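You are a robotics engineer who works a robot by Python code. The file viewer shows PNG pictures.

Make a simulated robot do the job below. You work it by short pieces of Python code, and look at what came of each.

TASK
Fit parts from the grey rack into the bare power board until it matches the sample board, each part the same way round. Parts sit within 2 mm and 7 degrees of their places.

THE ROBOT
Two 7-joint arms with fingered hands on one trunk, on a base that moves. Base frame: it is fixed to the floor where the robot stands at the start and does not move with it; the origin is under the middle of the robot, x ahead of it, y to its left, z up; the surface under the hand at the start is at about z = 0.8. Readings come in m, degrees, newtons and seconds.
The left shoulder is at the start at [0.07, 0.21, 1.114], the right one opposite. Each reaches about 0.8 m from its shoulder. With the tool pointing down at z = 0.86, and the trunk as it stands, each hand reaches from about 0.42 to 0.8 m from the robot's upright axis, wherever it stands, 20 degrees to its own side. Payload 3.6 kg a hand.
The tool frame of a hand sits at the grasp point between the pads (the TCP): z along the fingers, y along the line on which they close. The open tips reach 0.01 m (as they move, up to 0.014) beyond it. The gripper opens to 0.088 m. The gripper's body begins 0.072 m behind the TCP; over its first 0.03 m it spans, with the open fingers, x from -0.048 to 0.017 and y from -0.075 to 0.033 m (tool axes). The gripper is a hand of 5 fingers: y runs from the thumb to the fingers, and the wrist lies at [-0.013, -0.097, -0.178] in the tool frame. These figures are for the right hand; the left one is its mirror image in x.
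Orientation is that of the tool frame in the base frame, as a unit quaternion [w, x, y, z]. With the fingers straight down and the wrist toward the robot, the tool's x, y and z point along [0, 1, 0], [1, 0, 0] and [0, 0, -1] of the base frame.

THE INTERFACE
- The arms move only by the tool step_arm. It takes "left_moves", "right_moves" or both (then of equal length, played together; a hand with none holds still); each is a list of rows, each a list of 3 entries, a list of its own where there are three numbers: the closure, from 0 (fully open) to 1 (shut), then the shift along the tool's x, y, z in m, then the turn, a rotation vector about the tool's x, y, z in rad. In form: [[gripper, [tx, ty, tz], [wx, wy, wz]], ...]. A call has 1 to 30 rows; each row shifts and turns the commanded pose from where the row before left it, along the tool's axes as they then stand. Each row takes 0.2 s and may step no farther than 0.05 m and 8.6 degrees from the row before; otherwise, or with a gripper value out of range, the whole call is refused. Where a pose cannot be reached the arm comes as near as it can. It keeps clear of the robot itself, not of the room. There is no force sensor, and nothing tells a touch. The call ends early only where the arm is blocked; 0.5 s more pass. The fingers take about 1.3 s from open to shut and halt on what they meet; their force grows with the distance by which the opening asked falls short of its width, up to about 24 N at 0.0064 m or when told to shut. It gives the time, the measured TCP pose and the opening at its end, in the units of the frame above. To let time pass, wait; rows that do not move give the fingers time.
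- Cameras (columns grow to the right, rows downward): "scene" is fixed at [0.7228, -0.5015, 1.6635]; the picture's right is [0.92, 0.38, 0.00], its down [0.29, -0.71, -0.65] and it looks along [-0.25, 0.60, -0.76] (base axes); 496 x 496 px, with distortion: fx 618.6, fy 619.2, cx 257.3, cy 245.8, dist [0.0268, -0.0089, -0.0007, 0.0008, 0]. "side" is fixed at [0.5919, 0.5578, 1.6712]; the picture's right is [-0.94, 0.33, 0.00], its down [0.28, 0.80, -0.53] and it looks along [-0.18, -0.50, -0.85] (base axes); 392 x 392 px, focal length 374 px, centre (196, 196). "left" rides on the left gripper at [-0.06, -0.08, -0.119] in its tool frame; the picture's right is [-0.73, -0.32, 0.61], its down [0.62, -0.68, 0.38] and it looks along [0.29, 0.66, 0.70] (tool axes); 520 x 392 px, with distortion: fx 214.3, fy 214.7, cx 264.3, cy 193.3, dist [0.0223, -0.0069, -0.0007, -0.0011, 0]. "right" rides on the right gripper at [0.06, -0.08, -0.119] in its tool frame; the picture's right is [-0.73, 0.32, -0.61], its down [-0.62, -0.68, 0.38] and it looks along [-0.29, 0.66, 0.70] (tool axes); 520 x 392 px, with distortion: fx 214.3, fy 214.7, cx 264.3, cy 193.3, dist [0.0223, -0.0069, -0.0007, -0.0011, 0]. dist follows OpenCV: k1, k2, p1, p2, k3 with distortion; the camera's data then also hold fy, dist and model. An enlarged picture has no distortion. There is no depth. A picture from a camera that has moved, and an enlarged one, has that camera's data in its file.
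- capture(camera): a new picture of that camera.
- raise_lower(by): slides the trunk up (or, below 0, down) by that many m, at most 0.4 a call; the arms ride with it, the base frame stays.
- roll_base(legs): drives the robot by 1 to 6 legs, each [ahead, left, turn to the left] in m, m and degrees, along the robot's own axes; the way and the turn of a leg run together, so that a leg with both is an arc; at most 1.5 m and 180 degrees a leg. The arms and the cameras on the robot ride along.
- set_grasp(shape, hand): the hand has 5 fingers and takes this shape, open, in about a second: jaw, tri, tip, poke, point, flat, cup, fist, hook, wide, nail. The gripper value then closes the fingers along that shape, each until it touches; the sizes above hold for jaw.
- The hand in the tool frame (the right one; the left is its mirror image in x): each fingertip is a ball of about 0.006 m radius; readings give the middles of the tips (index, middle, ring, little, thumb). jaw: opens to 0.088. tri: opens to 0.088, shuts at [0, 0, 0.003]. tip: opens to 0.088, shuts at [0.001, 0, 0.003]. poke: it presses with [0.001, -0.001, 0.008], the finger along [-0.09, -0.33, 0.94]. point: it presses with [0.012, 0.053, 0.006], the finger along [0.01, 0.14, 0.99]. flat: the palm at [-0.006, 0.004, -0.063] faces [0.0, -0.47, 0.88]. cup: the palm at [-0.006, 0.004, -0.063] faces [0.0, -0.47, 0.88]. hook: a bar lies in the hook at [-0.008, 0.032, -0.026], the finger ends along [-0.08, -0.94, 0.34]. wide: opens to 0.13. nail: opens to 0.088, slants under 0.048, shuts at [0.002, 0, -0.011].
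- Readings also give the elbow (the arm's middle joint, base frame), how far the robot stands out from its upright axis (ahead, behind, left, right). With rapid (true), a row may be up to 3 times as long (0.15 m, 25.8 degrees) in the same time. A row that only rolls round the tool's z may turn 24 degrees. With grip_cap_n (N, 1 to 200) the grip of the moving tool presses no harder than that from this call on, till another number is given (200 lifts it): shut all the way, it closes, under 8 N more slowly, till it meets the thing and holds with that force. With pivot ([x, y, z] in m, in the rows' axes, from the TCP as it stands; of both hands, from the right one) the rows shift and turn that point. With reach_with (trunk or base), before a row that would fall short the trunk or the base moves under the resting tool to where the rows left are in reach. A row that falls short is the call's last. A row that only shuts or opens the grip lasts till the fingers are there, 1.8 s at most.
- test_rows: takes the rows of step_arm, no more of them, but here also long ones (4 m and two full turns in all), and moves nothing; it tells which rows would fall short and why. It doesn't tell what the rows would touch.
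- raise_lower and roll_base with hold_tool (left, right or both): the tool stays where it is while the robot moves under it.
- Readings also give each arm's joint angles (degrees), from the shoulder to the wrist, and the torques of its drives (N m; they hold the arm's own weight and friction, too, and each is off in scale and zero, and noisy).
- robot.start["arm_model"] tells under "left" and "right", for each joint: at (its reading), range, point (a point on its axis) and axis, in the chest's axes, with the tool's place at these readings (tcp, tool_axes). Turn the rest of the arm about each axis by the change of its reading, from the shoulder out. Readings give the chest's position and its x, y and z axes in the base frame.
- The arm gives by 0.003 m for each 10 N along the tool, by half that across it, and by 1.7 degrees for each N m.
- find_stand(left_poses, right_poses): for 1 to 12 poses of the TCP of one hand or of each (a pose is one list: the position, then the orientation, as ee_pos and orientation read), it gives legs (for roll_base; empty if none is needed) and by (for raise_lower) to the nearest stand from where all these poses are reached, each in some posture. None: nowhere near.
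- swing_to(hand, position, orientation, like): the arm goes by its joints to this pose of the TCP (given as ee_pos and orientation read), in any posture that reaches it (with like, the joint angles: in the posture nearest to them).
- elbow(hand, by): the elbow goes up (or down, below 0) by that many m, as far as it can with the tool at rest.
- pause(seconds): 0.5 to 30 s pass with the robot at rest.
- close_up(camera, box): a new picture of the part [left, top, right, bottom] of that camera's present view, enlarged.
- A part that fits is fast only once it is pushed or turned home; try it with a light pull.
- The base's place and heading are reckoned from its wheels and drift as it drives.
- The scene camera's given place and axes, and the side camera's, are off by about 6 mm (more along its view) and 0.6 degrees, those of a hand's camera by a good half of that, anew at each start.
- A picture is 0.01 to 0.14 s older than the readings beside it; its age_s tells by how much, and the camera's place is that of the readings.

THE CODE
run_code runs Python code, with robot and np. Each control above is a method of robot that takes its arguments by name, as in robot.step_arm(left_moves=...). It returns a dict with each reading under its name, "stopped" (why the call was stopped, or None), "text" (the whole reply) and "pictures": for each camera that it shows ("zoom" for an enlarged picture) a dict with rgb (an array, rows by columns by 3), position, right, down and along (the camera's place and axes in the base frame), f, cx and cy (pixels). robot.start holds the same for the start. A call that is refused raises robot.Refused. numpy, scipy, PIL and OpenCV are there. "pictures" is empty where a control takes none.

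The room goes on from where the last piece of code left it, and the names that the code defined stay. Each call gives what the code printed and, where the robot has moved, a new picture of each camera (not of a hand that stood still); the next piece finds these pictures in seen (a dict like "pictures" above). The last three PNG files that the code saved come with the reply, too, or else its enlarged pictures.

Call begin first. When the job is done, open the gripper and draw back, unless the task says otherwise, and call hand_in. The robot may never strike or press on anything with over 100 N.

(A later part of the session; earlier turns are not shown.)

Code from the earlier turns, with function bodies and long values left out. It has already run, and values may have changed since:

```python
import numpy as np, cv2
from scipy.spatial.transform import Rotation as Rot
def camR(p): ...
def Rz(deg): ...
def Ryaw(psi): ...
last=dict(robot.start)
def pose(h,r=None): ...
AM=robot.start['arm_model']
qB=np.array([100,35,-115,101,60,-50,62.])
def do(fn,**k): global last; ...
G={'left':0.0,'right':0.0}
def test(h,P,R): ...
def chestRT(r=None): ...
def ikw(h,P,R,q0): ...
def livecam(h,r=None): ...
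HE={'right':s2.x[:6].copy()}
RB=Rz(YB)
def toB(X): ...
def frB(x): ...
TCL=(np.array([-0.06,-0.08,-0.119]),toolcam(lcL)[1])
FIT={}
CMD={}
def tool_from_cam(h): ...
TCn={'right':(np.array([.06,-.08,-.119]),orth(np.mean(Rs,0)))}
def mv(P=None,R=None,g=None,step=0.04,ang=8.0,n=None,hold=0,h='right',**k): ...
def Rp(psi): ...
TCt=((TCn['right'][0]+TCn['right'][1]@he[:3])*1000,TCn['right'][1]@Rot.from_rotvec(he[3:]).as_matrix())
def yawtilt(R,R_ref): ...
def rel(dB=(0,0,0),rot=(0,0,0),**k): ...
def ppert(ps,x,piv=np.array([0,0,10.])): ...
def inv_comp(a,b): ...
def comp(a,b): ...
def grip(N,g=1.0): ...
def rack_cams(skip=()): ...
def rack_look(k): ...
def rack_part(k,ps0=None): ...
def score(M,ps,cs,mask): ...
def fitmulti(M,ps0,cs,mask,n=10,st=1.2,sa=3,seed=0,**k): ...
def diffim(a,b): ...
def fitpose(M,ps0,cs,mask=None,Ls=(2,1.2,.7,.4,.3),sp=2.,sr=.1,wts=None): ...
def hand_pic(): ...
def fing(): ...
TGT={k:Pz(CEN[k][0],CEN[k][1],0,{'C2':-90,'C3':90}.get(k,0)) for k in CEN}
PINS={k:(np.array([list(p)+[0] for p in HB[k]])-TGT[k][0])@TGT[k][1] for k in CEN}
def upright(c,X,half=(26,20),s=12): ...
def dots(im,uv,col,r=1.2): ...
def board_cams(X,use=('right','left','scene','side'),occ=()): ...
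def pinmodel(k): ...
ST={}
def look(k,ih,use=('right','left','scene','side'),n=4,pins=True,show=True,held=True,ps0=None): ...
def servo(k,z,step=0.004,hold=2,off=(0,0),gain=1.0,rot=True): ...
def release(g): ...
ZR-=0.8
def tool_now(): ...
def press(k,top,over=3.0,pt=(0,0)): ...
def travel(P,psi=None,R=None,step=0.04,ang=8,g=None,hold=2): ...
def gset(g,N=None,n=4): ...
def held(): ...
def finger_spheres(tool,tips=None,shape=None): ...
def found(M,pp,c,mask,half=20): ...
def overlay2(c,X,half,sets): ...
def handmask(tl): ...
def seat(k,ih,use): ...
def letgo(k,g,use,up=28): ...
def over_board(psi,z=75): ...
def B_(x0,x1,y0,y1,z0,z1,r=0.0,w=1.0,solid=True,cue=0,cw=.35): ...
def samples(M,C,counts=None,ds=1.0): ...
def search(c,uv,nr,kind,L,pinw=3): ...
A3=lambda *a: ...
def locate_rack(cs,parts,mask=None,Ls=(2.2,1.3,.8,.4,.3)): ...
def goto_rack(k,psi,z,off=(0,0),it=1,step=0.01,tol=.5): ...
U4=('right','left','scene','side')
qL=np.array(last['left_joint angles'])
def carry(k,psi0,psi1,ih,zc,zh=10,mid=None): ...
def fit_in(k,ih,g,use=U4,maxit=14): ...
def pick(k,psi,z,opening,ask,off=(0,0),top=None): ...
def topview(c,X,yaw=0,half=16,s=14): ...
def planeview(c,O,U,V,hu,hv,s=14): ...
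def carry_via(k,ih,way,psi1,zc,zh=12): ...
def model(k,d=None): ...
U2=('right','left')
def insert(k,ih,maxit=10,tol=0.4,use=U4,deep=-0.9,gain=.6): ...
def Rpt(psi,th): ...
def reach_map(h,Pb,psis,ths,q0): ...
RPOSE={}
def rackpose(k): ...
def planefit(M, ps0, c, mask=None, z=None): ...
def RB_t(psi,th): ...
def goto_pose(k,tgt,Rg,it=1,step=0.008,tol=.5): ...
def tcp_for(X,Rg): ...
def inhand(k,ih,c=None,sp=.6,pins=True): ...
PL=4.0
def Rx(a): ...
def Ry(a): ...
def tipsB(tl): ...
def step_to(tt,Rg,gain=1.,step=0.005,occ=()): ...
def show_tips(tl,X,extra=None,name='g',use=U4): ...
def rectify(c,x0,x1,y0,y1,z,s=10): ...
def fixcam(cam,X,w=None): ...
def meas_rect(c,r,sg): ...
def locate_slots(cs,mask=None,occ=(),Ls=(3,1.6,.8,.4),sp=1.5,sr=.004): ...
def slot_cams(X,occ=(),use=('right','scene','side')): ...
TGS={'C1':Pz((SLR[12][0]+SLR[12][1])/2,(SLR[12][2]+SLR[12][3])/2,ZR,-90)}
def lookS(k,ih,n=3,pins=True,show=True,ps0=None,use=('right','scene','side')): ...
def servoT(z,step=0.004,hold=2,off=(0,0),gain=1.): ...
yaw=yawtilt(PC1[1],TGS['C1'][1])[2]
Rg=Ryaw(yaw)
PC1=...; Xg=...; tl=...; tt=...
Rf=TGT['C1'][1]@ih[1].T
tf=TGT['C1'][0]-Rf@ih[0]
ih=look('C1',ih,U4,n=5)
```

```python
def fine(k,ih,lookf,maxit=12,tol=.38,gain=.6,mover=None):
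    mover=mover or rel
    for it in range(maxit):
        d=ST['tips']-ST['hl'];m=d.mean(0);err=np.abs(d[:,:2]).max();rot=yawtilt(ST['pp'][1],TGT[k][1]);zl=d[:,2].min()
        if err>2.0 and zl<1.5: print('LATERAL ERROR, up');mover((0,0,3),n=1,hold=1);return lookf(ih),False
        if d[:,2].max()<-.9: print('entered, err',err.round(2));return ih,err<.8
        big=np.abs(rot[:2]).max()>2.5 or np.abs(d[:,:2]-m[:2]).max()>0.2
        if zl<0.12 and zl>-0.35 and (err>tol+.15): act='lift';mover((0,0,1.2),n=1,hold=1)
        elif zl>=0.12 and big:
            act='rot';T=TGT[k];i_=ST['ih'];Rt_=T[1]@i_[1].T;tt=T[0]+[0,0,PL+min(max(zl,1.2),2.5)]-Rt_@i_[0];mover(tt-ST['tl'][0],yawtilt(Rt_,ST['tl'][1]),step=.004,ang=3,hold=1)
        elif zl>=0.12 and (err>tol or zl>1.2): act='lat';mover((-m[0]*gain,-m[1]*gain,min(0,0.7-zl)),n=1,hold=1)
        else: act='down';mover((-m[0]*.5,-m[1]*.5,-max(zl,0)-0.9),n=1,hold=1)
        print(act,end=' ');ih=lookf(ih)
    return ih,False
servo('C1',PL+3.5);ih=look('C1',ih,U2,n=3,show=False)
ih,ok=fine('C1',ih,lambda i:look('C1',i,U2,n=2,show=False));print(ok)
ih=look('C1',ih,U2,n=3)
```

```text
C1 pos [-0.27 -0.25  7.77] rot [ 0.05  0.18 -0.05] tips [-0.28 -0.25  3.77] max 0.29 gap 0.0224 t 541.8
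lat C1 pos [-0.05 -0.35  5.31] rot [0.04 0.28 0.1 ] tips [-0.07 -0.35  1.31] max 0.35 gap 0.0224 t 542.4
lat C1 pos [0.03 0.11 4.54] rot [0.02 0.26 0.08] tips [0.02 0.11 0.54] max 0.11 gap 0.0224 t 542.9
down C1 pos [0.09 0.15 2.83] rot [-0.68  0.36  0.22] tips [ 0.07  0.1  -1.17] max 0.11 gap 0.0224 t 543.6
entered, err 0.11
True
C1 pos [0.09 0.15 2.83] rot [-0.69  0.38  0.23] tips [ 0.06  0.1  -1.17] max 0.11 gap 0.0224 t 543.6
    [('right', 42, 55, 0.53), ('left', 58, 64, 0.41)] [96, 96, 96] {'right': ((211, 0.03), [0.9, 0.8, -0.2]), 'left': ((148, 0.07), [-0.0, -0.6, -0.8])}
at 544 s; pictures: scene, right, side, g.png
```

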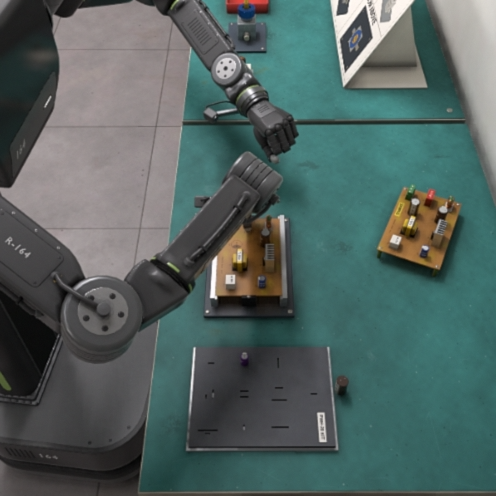

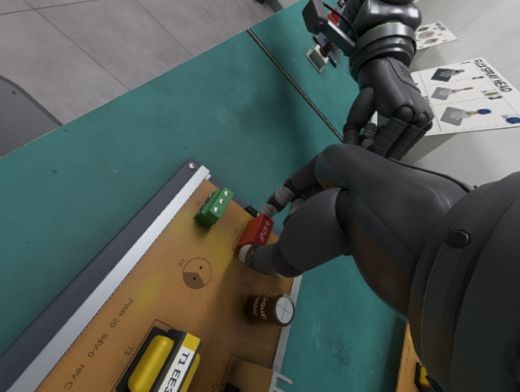

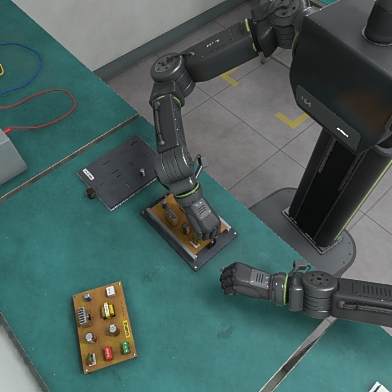

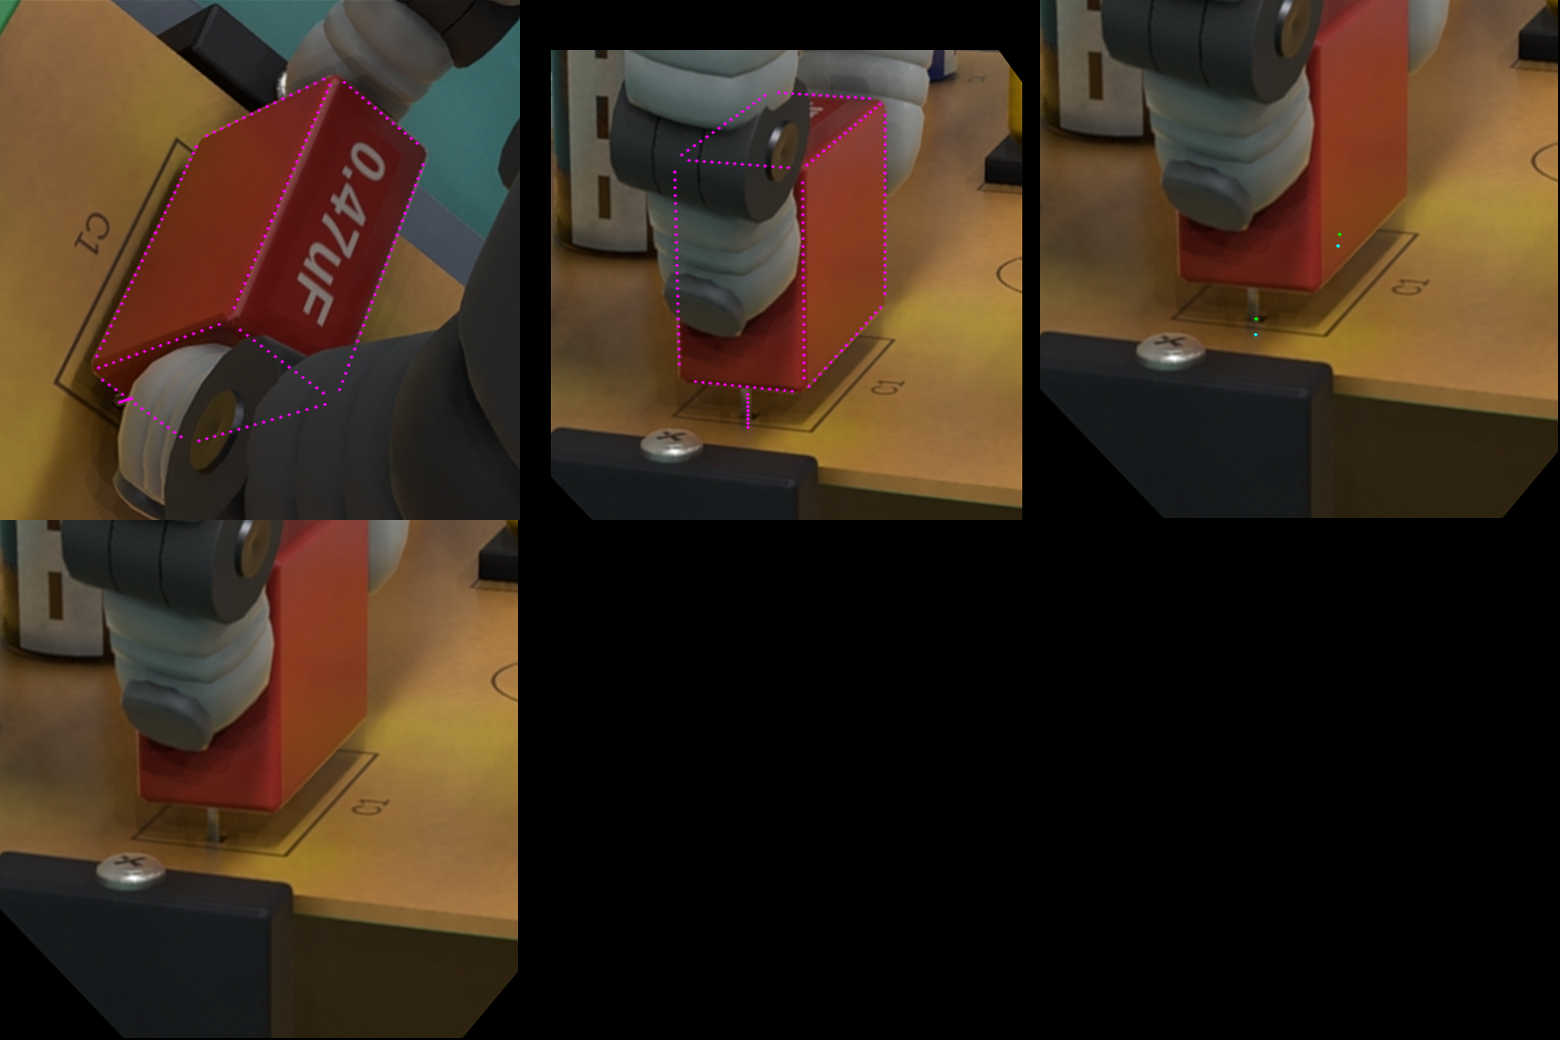

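```python
ih=seat('C1',ih,U2)
ih=look('C1',ih,U2,n=3,pins=False,ps0=ST['pp'])
```

```text
C1 pos [-0.44  0.24  0.81] rot [-0.45 -0.48  0.31] tips [-0.41  0.21 -3.19] max 0.47 gap 0.0224 t 544.5
C1 pos [-0.33 -0.35 -0.03] rot [0.04 0.55 0.09] tips [-0.36 -0.34 -4.03] max 0.38 gap 0.0224 t 545.2
C1 pos [-0.33 -0.37 -0.02] rot [-0.05  0.62  0.06] tips [-0.37 -0.37 -4.02] max 0.38 gap 0.0224 t 545.2
    [('right', 54, 56, 0.38), ('left', 50, 57, 0.25)] [97, 97, 61] {'right': ((185, 0.04), [0.6, 0.6, 0.4]), 'left': ((93, 0.06), [0.0, -0.1, -0.6])}
at 545 s; pictures: scene, side, g.png
```

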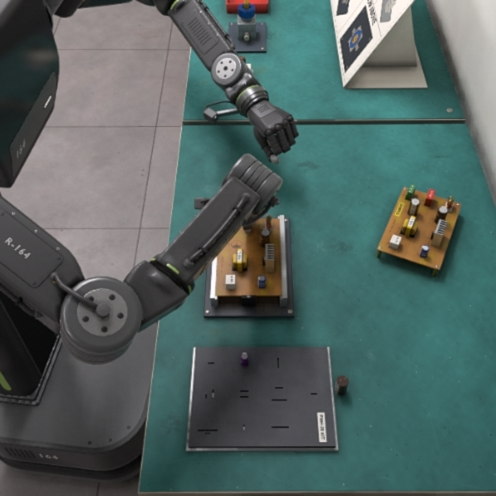

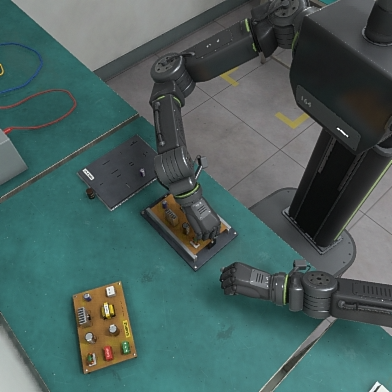

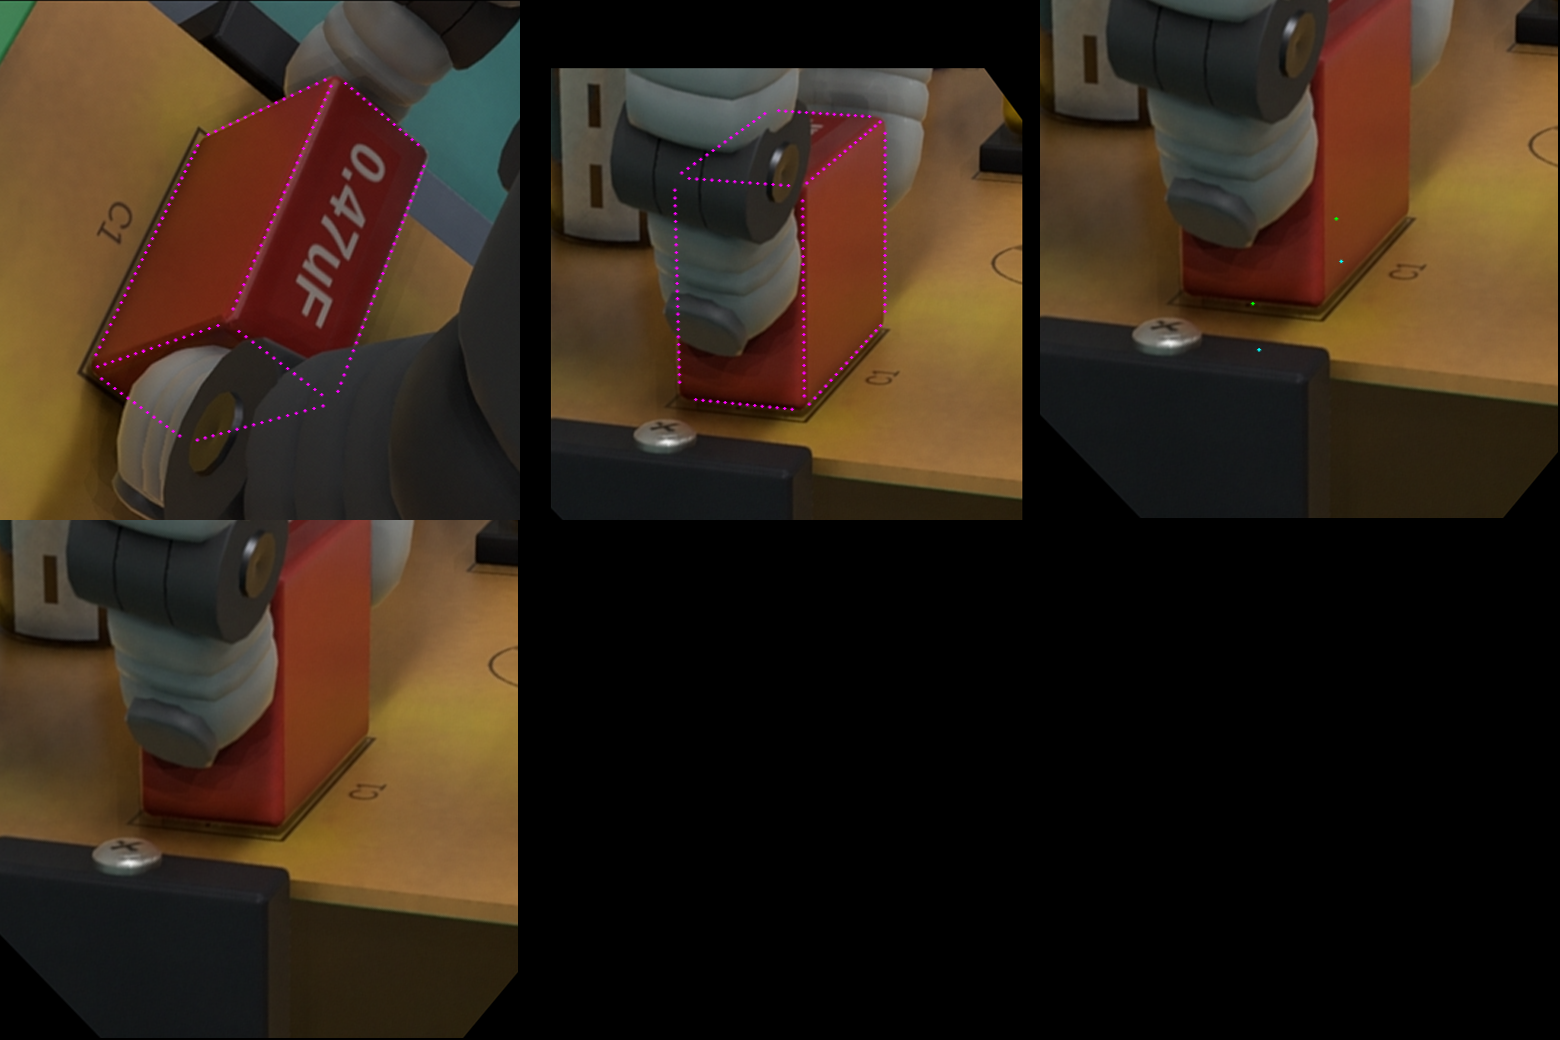

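```python
letgo('C1',1-34/88,U2,up=30)
rel((0,0,35),step=0.02)
print({k:((v[0]-TGT[k][0]).round(2).tolist(),yawtilt(v[1],TGT[k][1]).round(1).tolist()) for k,v in FIT.items()})
```

```text
(0.0319, [0.0, 23.1, 2.7], [-8.4, -4.1, -40.3], [-0.3, -24.3, 2.3])
C1 pos [-0.24  0.05 -0.27] rot [-0.32 -0.1   0.5 ] tips [-0.23  0.03 -4.27] max 0.33 gap 0.0319 t 546.8
C1 pos [-0.24 -0.05 -0.35] rot [-0.1  -0.13  0.93] tips [-0.23 -0.06 -4.35] max 0.41 gap 0.032 t 548.5
    [('right', 70, 85, 0.54), ('left', 73, 84, 0.29), ('scene', 32, 54, 0.55), ('side', 25, 25, 0.44)] [188, 188, 188] {'right': ((200, 0.05), [1.8, -1.0, 0.3]), 'left': ((103, 0.08), [0.2, -0.4, -1.0])}
{'C2': ([0.11, 0.42, -0.05], [0.2, 0.1, -1.6]), 'K1': ([-0.29, 0.38, -0.07], [-0.1, -0.2, 0.3]), 'T1': ([0.36, -0.32, 0.04], [0.2, -0.1, -0.0]), 'C4': ([-0.08, 0.03, -0.19], [-0.1, -0.1, 0.6]), 'Q1': ([-0.21, -0.22, 0.05], [0.1, 0.4, -0.7]), 'L1': ([-0.37, 0.33, -0.11], [-0.8, -0.9, 0.0]), 'J1': ([-0.06, -0.03, -0.31], [-0.5, 1.6, 0.9]), 'C1': ([-0.24, -0.05, -0.35], [-0.1, -0.1, 0.9])}
at 549 s; pictures: scene, right, side, g.png
```

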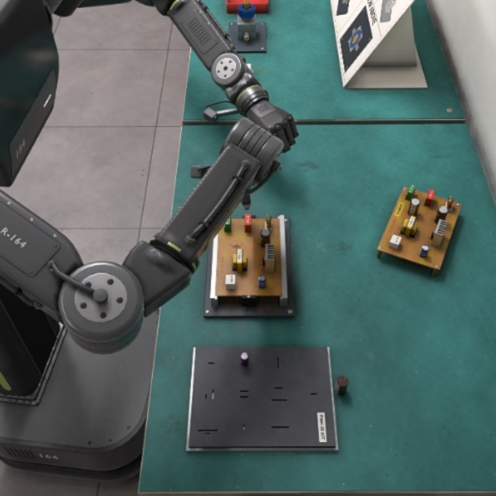

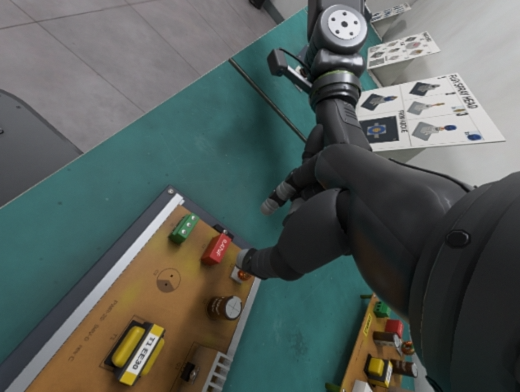

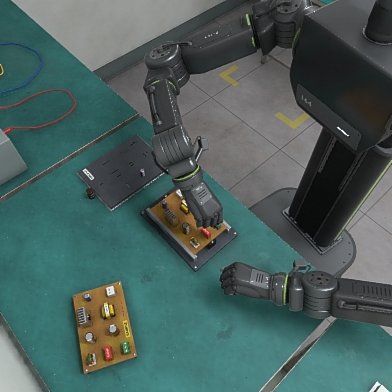

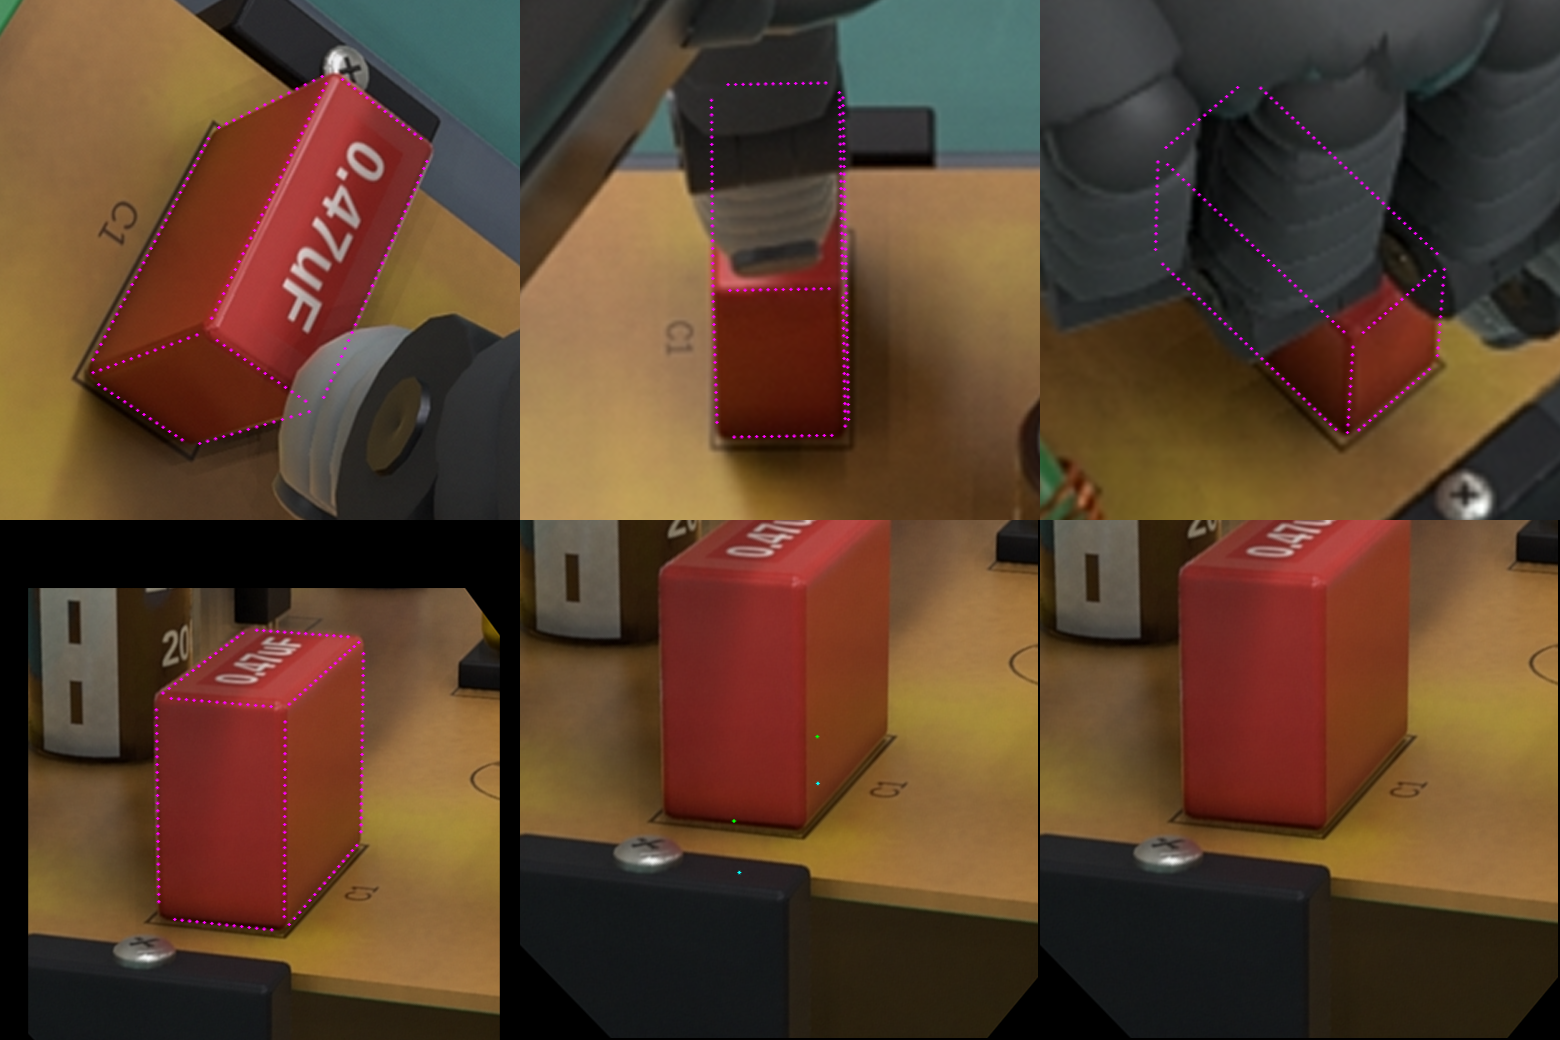

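```python
print(AM['right']['range'],AM['left']['range']); print(HE,TCt,TCL,qB,qL)
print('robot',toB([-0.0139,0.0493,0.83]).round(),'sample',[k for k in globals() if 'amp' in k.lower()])
def Rho(h,phi,az=0,el=0):
    # hand-over orientation in the board frame: right z along +by, left z along -by; phi rolls the finger side down
    s=1 if h=='right' else -1
    z=np.array([0,s,0.]);y=np.array([np.cos(np.radians(phi)),0,-np.sin(np.radians(phi))]);R=np.c_[np.cross(y,z),y,z]
    return Rz(az)@Rx(el)@R
def margin(h,q): rg=np.array(AM[h]['range']);return np.minimum(q-rg[:,0],rg[:,1]-q).min()
def path_ik(h,q,poses,n=8):
    for (p0,Ra),(p1,Rb) in zip(poses[:-1],poses[1:]):
        rv=Rot.from_matrix(Ra.T@Rb).as_rotvec()
        for f in np.linspace(0,1,n+1)[1:]:
            q,e,pts=ikw(h,frB(p0+(p1-p0)*f),RB@Ra@Rot.from_rotvec(rv*f).as_matrix(),q)
            if e>1e-3: return None,None
    c,Rc=chestRT();return q,toB(c+Rc@pts[3])
def cur(h): p,R=pose(h);return toB(p),RB.T@R
for h in('right','left'):
    q0=np.array(last[h+'_joint angles'])
    for P in([135,50,90],[135,50,130]):
        out=[]
        for phi in(-20,0,20,40,60):
            q,el=path_ik(h,q0,[cur(h),(np.array([100,50 if h=='right' else 150,100.]),Ryaw(0 if h=='right' else -15)),(np.array(P,float),Rho(h,phi,-7))])
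            out.append(None if q is None else (phi,int(margin(h,q)),int(el[2]),q.round().astype(int).tolist()))
        print(h,P);[print('   ',o) for o in out]
```

```text
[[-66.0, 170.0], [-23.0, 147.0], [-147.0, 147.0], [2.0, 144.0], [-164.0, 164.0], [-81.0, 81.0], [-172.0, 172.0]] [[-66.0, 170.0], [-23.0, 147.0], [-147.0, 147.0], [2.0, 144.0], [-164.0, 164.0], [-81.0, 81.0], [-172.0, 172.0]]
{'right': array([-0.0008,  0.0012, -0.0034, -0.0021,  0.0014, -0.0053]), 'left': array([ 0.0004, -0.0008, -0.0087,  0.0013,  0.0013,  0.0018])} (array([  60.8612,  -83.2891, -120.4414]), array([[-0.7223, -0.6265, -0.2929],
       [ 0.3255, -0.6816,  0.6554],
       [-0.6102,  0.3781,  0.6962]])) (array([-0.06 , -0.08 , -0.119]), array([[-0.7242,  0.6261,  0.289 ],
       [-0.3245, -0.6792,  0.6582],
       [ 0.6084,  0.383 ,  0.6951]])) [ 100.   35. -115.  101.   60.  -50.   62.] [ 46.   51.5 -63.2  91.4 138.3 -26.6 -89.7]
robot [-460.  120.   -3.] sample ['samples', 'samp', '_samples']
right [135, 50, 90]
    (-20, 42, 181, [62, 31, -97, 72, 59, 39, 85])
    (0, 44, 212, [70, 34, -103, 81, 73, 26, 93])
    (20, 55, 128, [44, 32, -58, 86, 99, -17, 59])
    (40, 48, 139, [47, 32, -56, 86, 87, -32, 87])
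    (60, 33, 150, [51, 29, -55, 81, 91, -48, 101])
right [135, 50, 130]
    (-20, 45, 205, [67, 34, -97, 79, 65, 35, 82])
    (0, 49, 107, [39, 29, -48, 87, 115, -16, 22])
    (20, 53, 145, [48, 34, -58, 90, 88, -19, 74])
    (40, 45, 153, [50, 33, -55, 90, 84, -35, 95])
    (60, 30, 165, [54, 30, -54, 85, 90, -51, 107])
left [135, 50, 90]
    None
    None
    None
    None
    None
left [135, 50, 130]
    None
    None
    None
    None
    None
at 549 s; pictures: none, as the robot has not moved
```

```python
rng=np.random.default_rng(0)
def multi_ik(h,p,R,n=25):
    out=[];rg=np.array(AM[h]['range'])
    for i in range(n):
        q,e,pts=ikw(h,frB(p),RB@R,rg[:,0]+(rg[:,1]-rg[:,0])*rng.uniform(.15,.85,7))
        if e<1e-3: c,Rc=chestRT();out.append((int(margin(h,q)),int(toB(c+Rc@pts[3])[2]),q.round().astype(int).tolist()))
    return sorted(out,reverse=True)
print(AM['left']['at'],AM['right']['at'])
for nm,p,R in[('upright',[135,60,-10],Ryaw(-15)),('upright-45',[135,60,-10],Ryaw(-45)),('ho0',[135,70,90],Rho('left',0,-7)),('ho20',[135,70,90],Rho('left',20,-7)),('ho40',[135,70,90],Rho('left',40,-7))]:
    print(nm);[print('   ',o) for o in multi_ik('left',np.array(p,float),R)[:5]]
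print(cur('left')[0].round(),yawtilt(cur('left')[1],Ryaw(0)).round())
```

```text
[105.16, 49.16, -88.57, 110.34, 71.15, -80.92, 62.54] [-10.25, 127.82, 15.78, 119.15, 97.11, -46.11, 47.39]
upright
    (26, 275, [85, 18, -110, 83, 48, -55, 79])
    (25, 270, [84, 18, -108, 83, 47, -56, 78])
    (23, 257, [81, 19, -104, 83, 45, -58, 75])
    (10, 352, [101, 7, -136, 83, -122, 38, -84])
    (8, 157, [57, 17, -69, 83, -152, 72, -125])
upright-45
    (40, 252, [79, 23, -101, 80, 63, -40, 32])
    (39, 270, [83, 23, -107, 80, 65, -37, 35])
    (35, 227, [73, 24, -91, 80, 59, -45, 28])
    (35, 225, [73, 24, -91, 80, 59, -46, 28])
    (28, 301, [90, 20, -119, 80, 70, -30, 40])
ho0
    (59, 182, [59, 39, -87, 83, 51, 20, 106])
    (53, 195, [63, 39, -93, 83, 59, 22, 101])
    (53, 162, [53, 39, -77, 83, 33, 16, 118])
    (43, 216, [70, 38, -103, 83, -110, -27, -85])
    (38, 188, [61, 39, -90, 83, -125, -21, -77])
ho20
    (48, 118, [39, 34, -51, 87, -82, 22, -124])
    (48, 114, [39, 33, -49, 87, -83, 23, -123])
    (47, 122, [40, 35, -52, 87, -80, 20, -124])
    (45, 74, [29, 24, -31, 87, -96, 36, -123])
    (43, 140, [45, 37, -61, 87, -71, 16, -128])
ho40
    (56, 197, [62, 41, -79, 88, -70, 19, -101])
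    (50, 204, [63, 41, -82, 88, 113, -17, 77])
    (46, 136, [45, 35, -52, 88, -91, 34, -95])
    (46, 134, [44, 34, -52, 88, -91, 35, -95])
    (39, 111, [39, 30, -42, 88, 83, -41, 84])
[ 66. 190.  40.] [-11. -40. -59.]
at 549 s; pictures: none, as the robot has not moved
```

```python
print(travel(frB([60,-80,110]),60,hold=0));print(travel(frB([141,-236,75]),40,hold=1))
do('set_grasp',shape='tri',hand='right');G['right']=0
CMD['left']=tool_from_cam('left');G['left']=1. if last['left_finger_gap']<0.001 else 0
print(G,toB(CMD['left'][0]).round(1),toB(pose('left')[0]).round(1))
P,R=CMD['left'];print(test('left',P+[0,0,.13],R))
print(mv(P+[0,0,.13],R,h='left',step=0.03))
print(last['left_joint angles'],last['right_joint angles'])
print(test('left',frB([110,170,170]),Rp(-30)))
```

```text
[-1.28  0.66 -0.53  0.26  0.    0.03]
[ 0.67  2.24 -2.23 -0.07  0.48 -0.04]
Traceback (most recent call last):
  File "code120", line 3, in <module>
    CMD['left']=tool_from_cam('left');G['left']=1. if last['left_finger_gap']<0.001 else 0
                ~~~~~~~~~~~~~^^^^^^^^
  File "code33", line 50, in tool_from_cam
    p=livecam(h);Rt_=orth(camR(p))@orth(TCn[h][1]).T;return p['position']-Rt_@TCn[h][0],Rt_
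                                        ~~~^^^
KeyError: 'left'
at 555 s; pictures: scene, right, side
```

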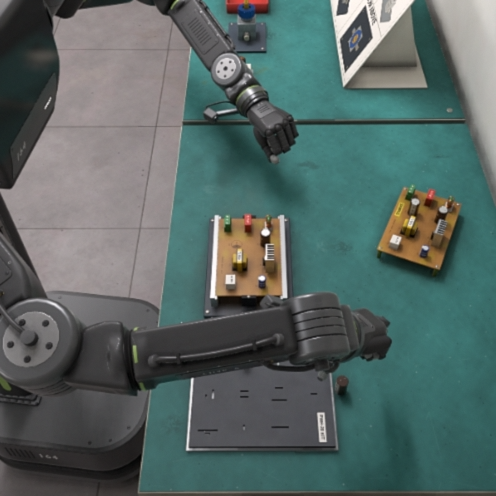

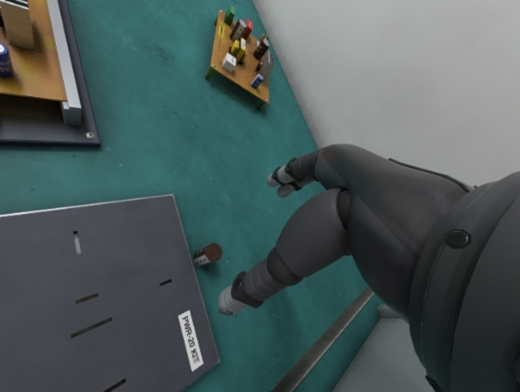

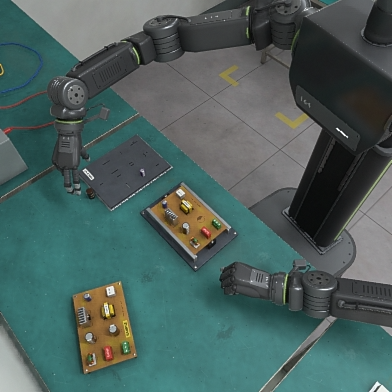

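```python
print(TCn,CMD.keys(),G)
p=livecam('left');t,R=pose('left');print('left cam in tool by reading',(R.T@(p['position']-t)*1000).round(2),(R.T@camR(p)).round(4))
p=livecam('right');t,R=pose('right');print('right cam in tool by reading',(R.T@(p['position']-t)*1000).round(2),(R.T@camR(p)).round(4))
print(toB(CMD['left'][0]).round(1),toB(pose('left')[0]).round(1))
P,R=CMD['left'];print(test('left',P+[0,0,.13],R))
print(mv(P+[0,0,.13],R,h='left',step=0.03))
print(last['left_joint angles'],last['right_joint angles'])
print(test('left',frB([110,170,170]),Rp(-30)))
```

```text
{'right': (array([ 0.06 , -0.08 , -0.119]), array([[-0.7261, -0.6232, -0.2905],
       [ 0.3227, -0.682 ,  0.6563],
       [-0.6072,  0.3828,  0.6963]]))} dict_keys(['right', 'left']) {'left': 0.0, 'right': 0}
left cam in tool by reading [ -59.11  -79.83 -119.03] [[-0.7254  0.6243  0.2903]
 [-0.3223 -0.6804  0.6582]
 [ 0.6083  0.384   0.6946]]
right cam in tool by reading [  58.46  -79.98 -119.09] [[-0.7262 -0.6239 -0.2887]
 [ 0.3233 -0.6806  0.6575]
 [-0.6068  0.3841  0.6959]]
[ 65.5 189.6  38.6] [ 65.7 188.4  41.3]
every row is in reach
[ 1.13 -0.57  2.2   0.11  0.2   0.13]
[110.5, 67.9, -125.0, 123.6, 147.2, 5.6, -68.0] [70.0, 45.2, -64.4, 65.1, 93.2, -62.9, -35.5]
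left hand would fall short: row 3, 4, 5, 6, 7 (row 3: joint 3, 5 at its end (1 is at the shoulder); short by 0.005 m and 7.0 degrees; another posture of the arm reaches the last pose; with reach_with the robot looks for a place from which the rows are in reach)
at 561 s; pictures: scene, left, side
```

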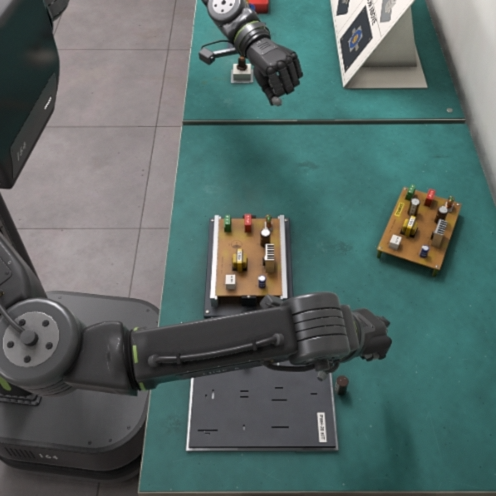

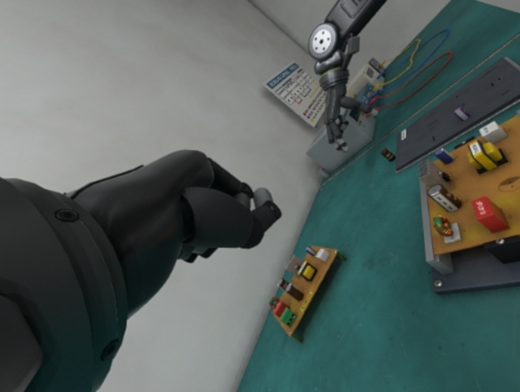

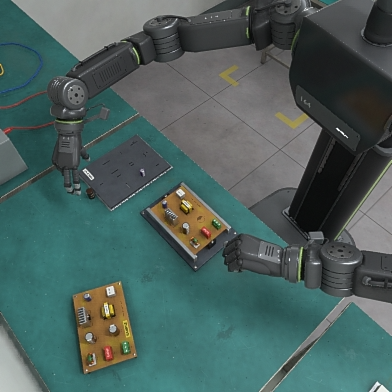

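```python
Mx=np.diag([-1.,1,1])
TCn['left']=(Mx@TCn['right'][0],Mx@TCn['right'][1]@np.diag([-1.,1,1]))
def quat(R): q=Rot.from_matrix(R).as_quat();return [float(q[3]),float(q[0]),float(q[1]),float(q[2])]
P=frB([110,170,170]);R=Rp(-30)
q,e,_=ikw('left',P,R,[85,25,-100,85,57,-50,50]);print(q.round(),e)
r=do('swing_to',hand='left',position=[float(a) for a in P],orientation=quat(R),like=[float(a) for a in q])
print(last['left_joint angles'],r.get('stopped'))
CMD['left']=(P,R)
do('set_grasp',shape='tri',hand='left');G['left']=0
t=tool_from_cam('left');print(toB(t[0]).round(1),yawtilt(t[1],R).round(2),toB(pose('left')[0]).round(1),last['left_fingertips'],last['chest position'])
```

```text
[ 99.  46. -95. 107.  72. -61.  44.] 6.550816342985158e-05
[97.9, 45.9, -92.3, 106.7, 71.6, -63.3, 43.8] None
[110.9 169.9 170.5] [-0.15  0.21 -0.05] [109.6 170.2 169.7] [[-0.0068, 0.0435, 0.0043], [0.0075, 0.0465, 0.0038], [0.0212, -0.0069, -0.0484], [0.0295, -0.0071, -0.0533], [-0.0014, -0.0479, 0.0021]] [-0.0082, 0.0509, 1.1409]
at 568 s; pictures: scene, left, side
```

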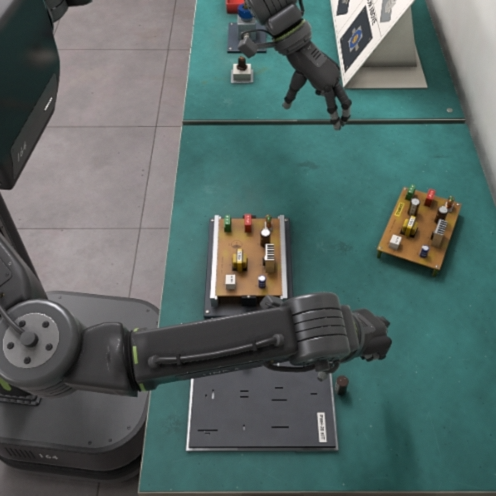

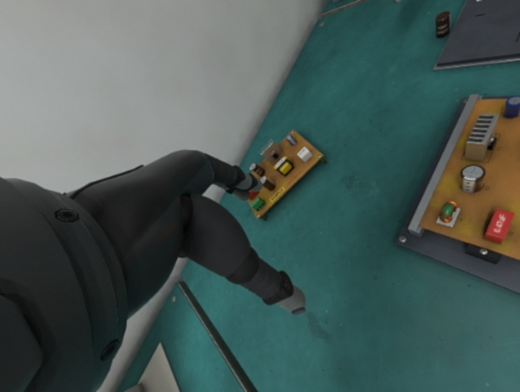

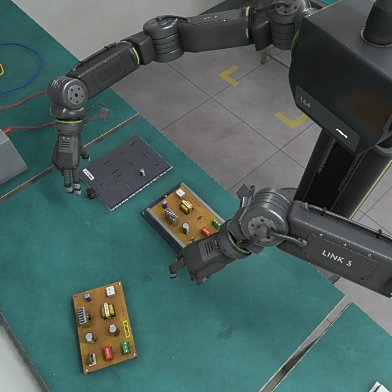

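```python
TGS['C3']=RPOSE['C3'];print(RPOSE['C3'][0],PINS['C3'])
print(travel(frB(RPOSE['C3'][0]+[0,0,26]),50,g=1-30/88,step=0.015,hold=3));print(fing())
ST['cur']='C3'
lookS('C3',None,n=6,ps0=RPOSE['C3']);print(ST['tl'][0].round(2),yawtilt(ST['tl'][1],Ryaw(50)).round(2))
```

```text
[ 141.2456 -235.8042   -2.4   ] [[ 3.75  0.    0.  ]
 [-3.75 -0.    0.  ]]
[ 0.29  1.45 -2.73  0.28  0.23  0.12]
(0.0292, [6.6, 17.2, 3.5], [-7.4, 18.8, 3.1], [0.2, -18.2, 1.4])
C3 pos [-0.32 -0.05  1.83] rot [ 0.22 -1.    0.71] tips [[-0.4, -0.02, 5.89], [-0.37, -0.1, 5.76]] gap 0.0292 t 571.6
    [('right', 142, 163, 0.24), ('side', 71, 85, 0.41)] [207, 207, 207, 207, 207, 166] {'right': ((161, 180, 0.2), [0.5, -0.4, -0.3])}
[ 142.36 -234.9    22.46] [0.43 0.17 0.11]
at 572 s; pictures: scene, right, side, g.png
```

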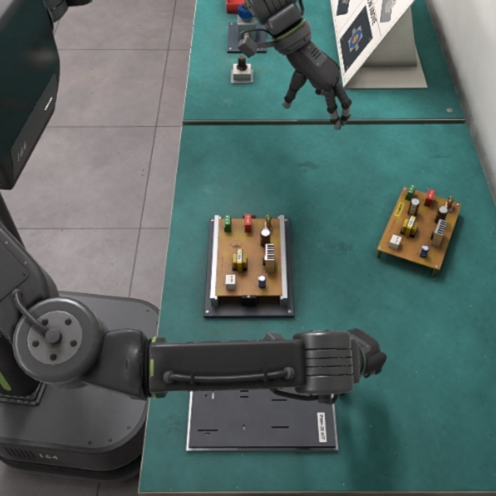

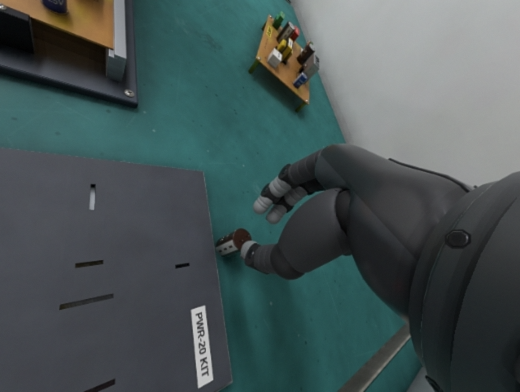

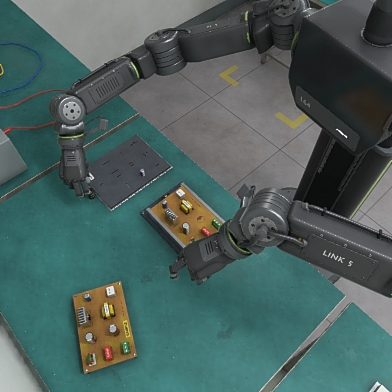

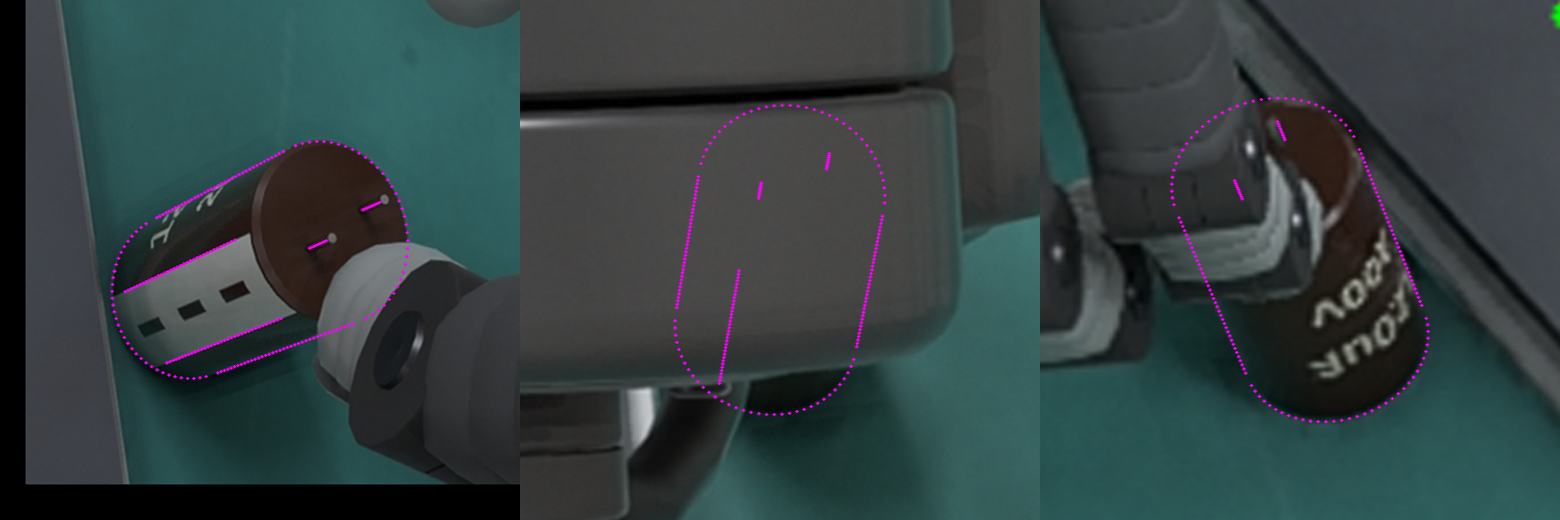

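```python
PC3=ST['pp'];PC3=(PC3[0],Rz(24.7)@np.diag([1,-1,-1.]));TGS['C3']=PC3
Rg=Ryaw(50);CG=np.array([-.2,.5,3.])
def grasp_t(P,Rg,dz): return P[0]+P[1]@[0,0,dz]-Rg@CG
tt=grasp_t(PC3,Rg,8)
rel(tt+[0,0,17]-ST['tl'][0],step=.008,hold=2,g=1-34/88)
for i in range(5):
    lookS('C3',None,n=3,ps0=PC3,show=False,use=('right','side'));tl=ST['tl'];tt=grasp_t((np.r_[ST['pp'][0][:2],PC3[0][2]],PC3[1]),Rg,8);e=tl[0]-tt;print('err',e.round(2))
    if np.abs(e*[1,1,.6]).max()<.5: break
    rel(-e*(1 if i==0 else .75),step=0.005,hold=2)
lookS('C3',None,n=3,ps0=PC3,use=('right','side'));print(fing())
```

```text
C3 pos [-0.38 -0.06  0.29] rot [ 0.43 -1.71 -0.6 ] tips [[-0.49, -0.13, 4.4], [-0.52, -0.05, 4.17]] gap 0.0328 t 572.6
    [('right', 144, 166, 0.25), ('side', 50, 68, 0.23)] [190, 189, 189] {'right': ((131, 148, 0.16), [0.4, -0.0, 0.9])}
err [ 0.67  0.07 17.24]
C3 pos [-0.02  0.07 -0.12] rot [ 0.23 -1.32 -0.61] tips [[-0.09, 0.02, 3.97], [-0.12, 0.09, 3.8]] gap 0.0328 t 573.8
    [('right', 143, 157, 0.32), ('side', 41, 49, 0.45)] [173, 173, 164] {'right': ((124, 156, 0.16), [0.7, -0.7, -0.3])}
err [-0.19 -0.23  0.77]
C3 pos [-0.04  0.07 -0.1 ] rot [ 0.24 -1.34 -0.6 ] tips [[-0.11, 0.02, 3.98], [-0.14, 0.09, 3.81]] gap 0.0328 t 573.8
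    [('right', 142, 157, 0.33), ('side', 41, 48, 0.46)] [171, 171, 163] {'right': ((124, 156, 0.17), [0.7, -0.7, -0.3])}
(0.0328, [7.0, 23.6, 3.6], [-7.5, 23.5, 2.0], [0.7, -24.2, 3.0])
at 574 s; pictures: scene, right, side, g.png
```

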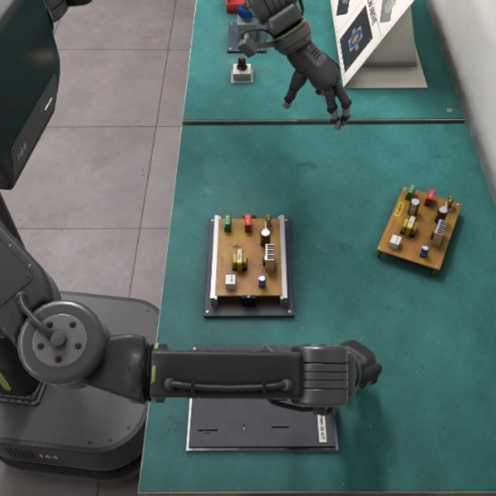

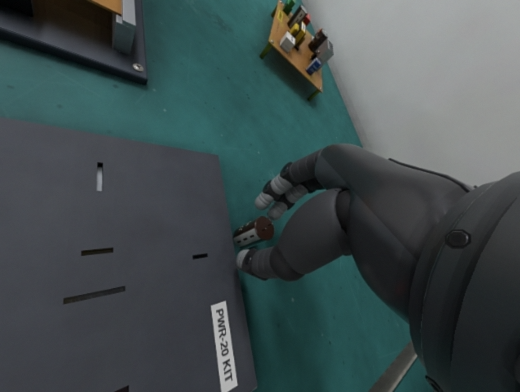

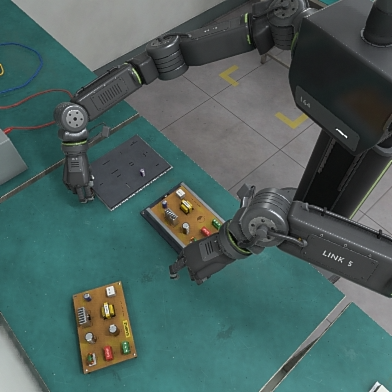

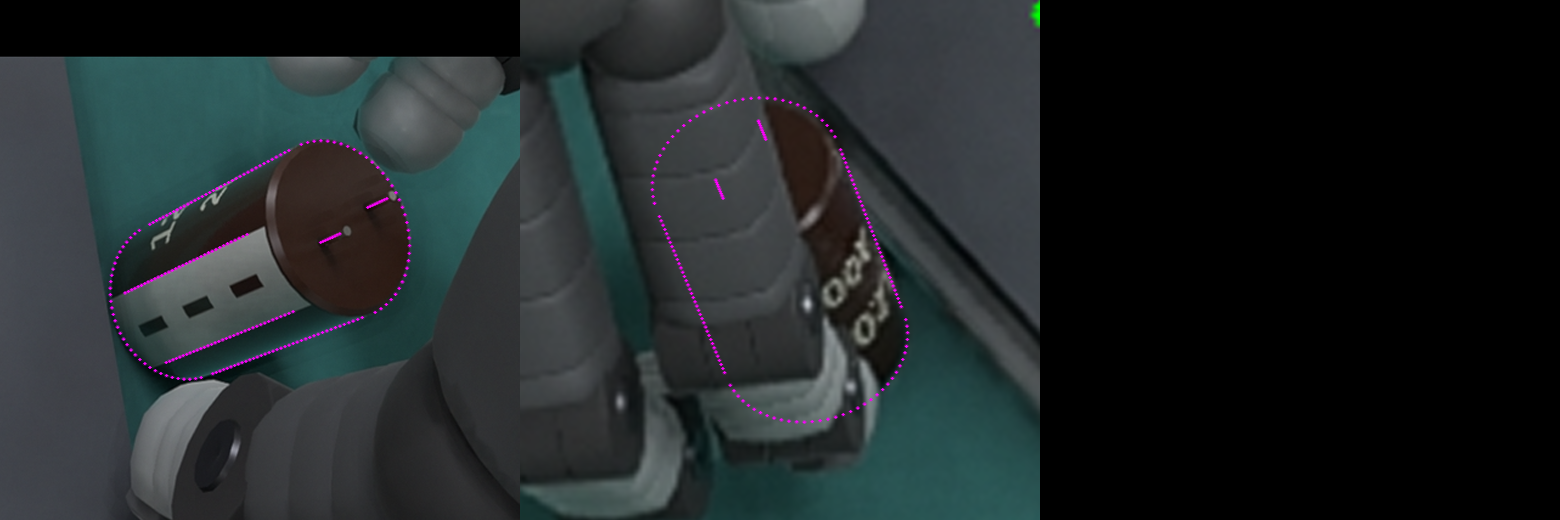

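```python
gset(1-22/88,200,n=3);gset(1-13.5/88,200,n=4)
ih=lookS('C3',None,n=3,ps0=PC3,use=('right','side'),show=False);print(ih[0].round(2),yawtilt(ih[1],Rg.T@PC3[1]).round(1))
rel((0,0,4),step=0.0015,hold=2)
ih=lookS('C3',ih,n=3,use=('right','side'));print(ih[0].round(2),yawtilt(ih[1],Rg.T@PC3[1]).round(1),fing())
```

```text
g 0.75 ask 22.0 (0.0225, [5.9, 16.5, 2.8], [-6.8, 17.8, 3.1], [-0.2, -18.8, 1.8]) 575.0
g 0.847 ask 13.5 (0.0153, [7.2, 12.6, 3.3], [-8.3, 12.3, 2.8], [0.3, -11.3, 1.7]) 576.7
C3 pos [0.06 1.25 0.19] rot [-2.96 -0.53 -6.34] tips [[0.19, 1.07, 4.15], [-0.12, 1.85, 4.23]] gap 0.0153 t 576.7
    [('right', 83, 97, 0.33), ('side', 59, 67, 0.16)] [134, 131, 131] {'right': ((127, 149, 0.2), [0.7, -0.8, -0.4])}
[ 0.54  1.9  -4.58] [ 2.2 -2.7  6.4]
C3 pos [-1.22  1.07  3.71] rot [-2.61 -1.11 -0.56] tips [[-1.28, 1.22, 7.7], [-1.31, 1.28, 7.71]] gap 0.0164 t 578.4
    [('right', 94, 111, 0.38), ('side', 53, 65, 0.32)] [140, 140, 140] {'right': ((144, 176, 0.18), [-0.2, -0.5, -0.3])}
[ 0.67  1.45 -5.32] [ 1.6 -2.8  0.7] (0.0164, [7.2, 12.6, 3.3], [-8.3, 12.3, 2.8], [-0.8, -12.7, 1.9])
at 578 s; pictures: scene, right, side, g.png
```

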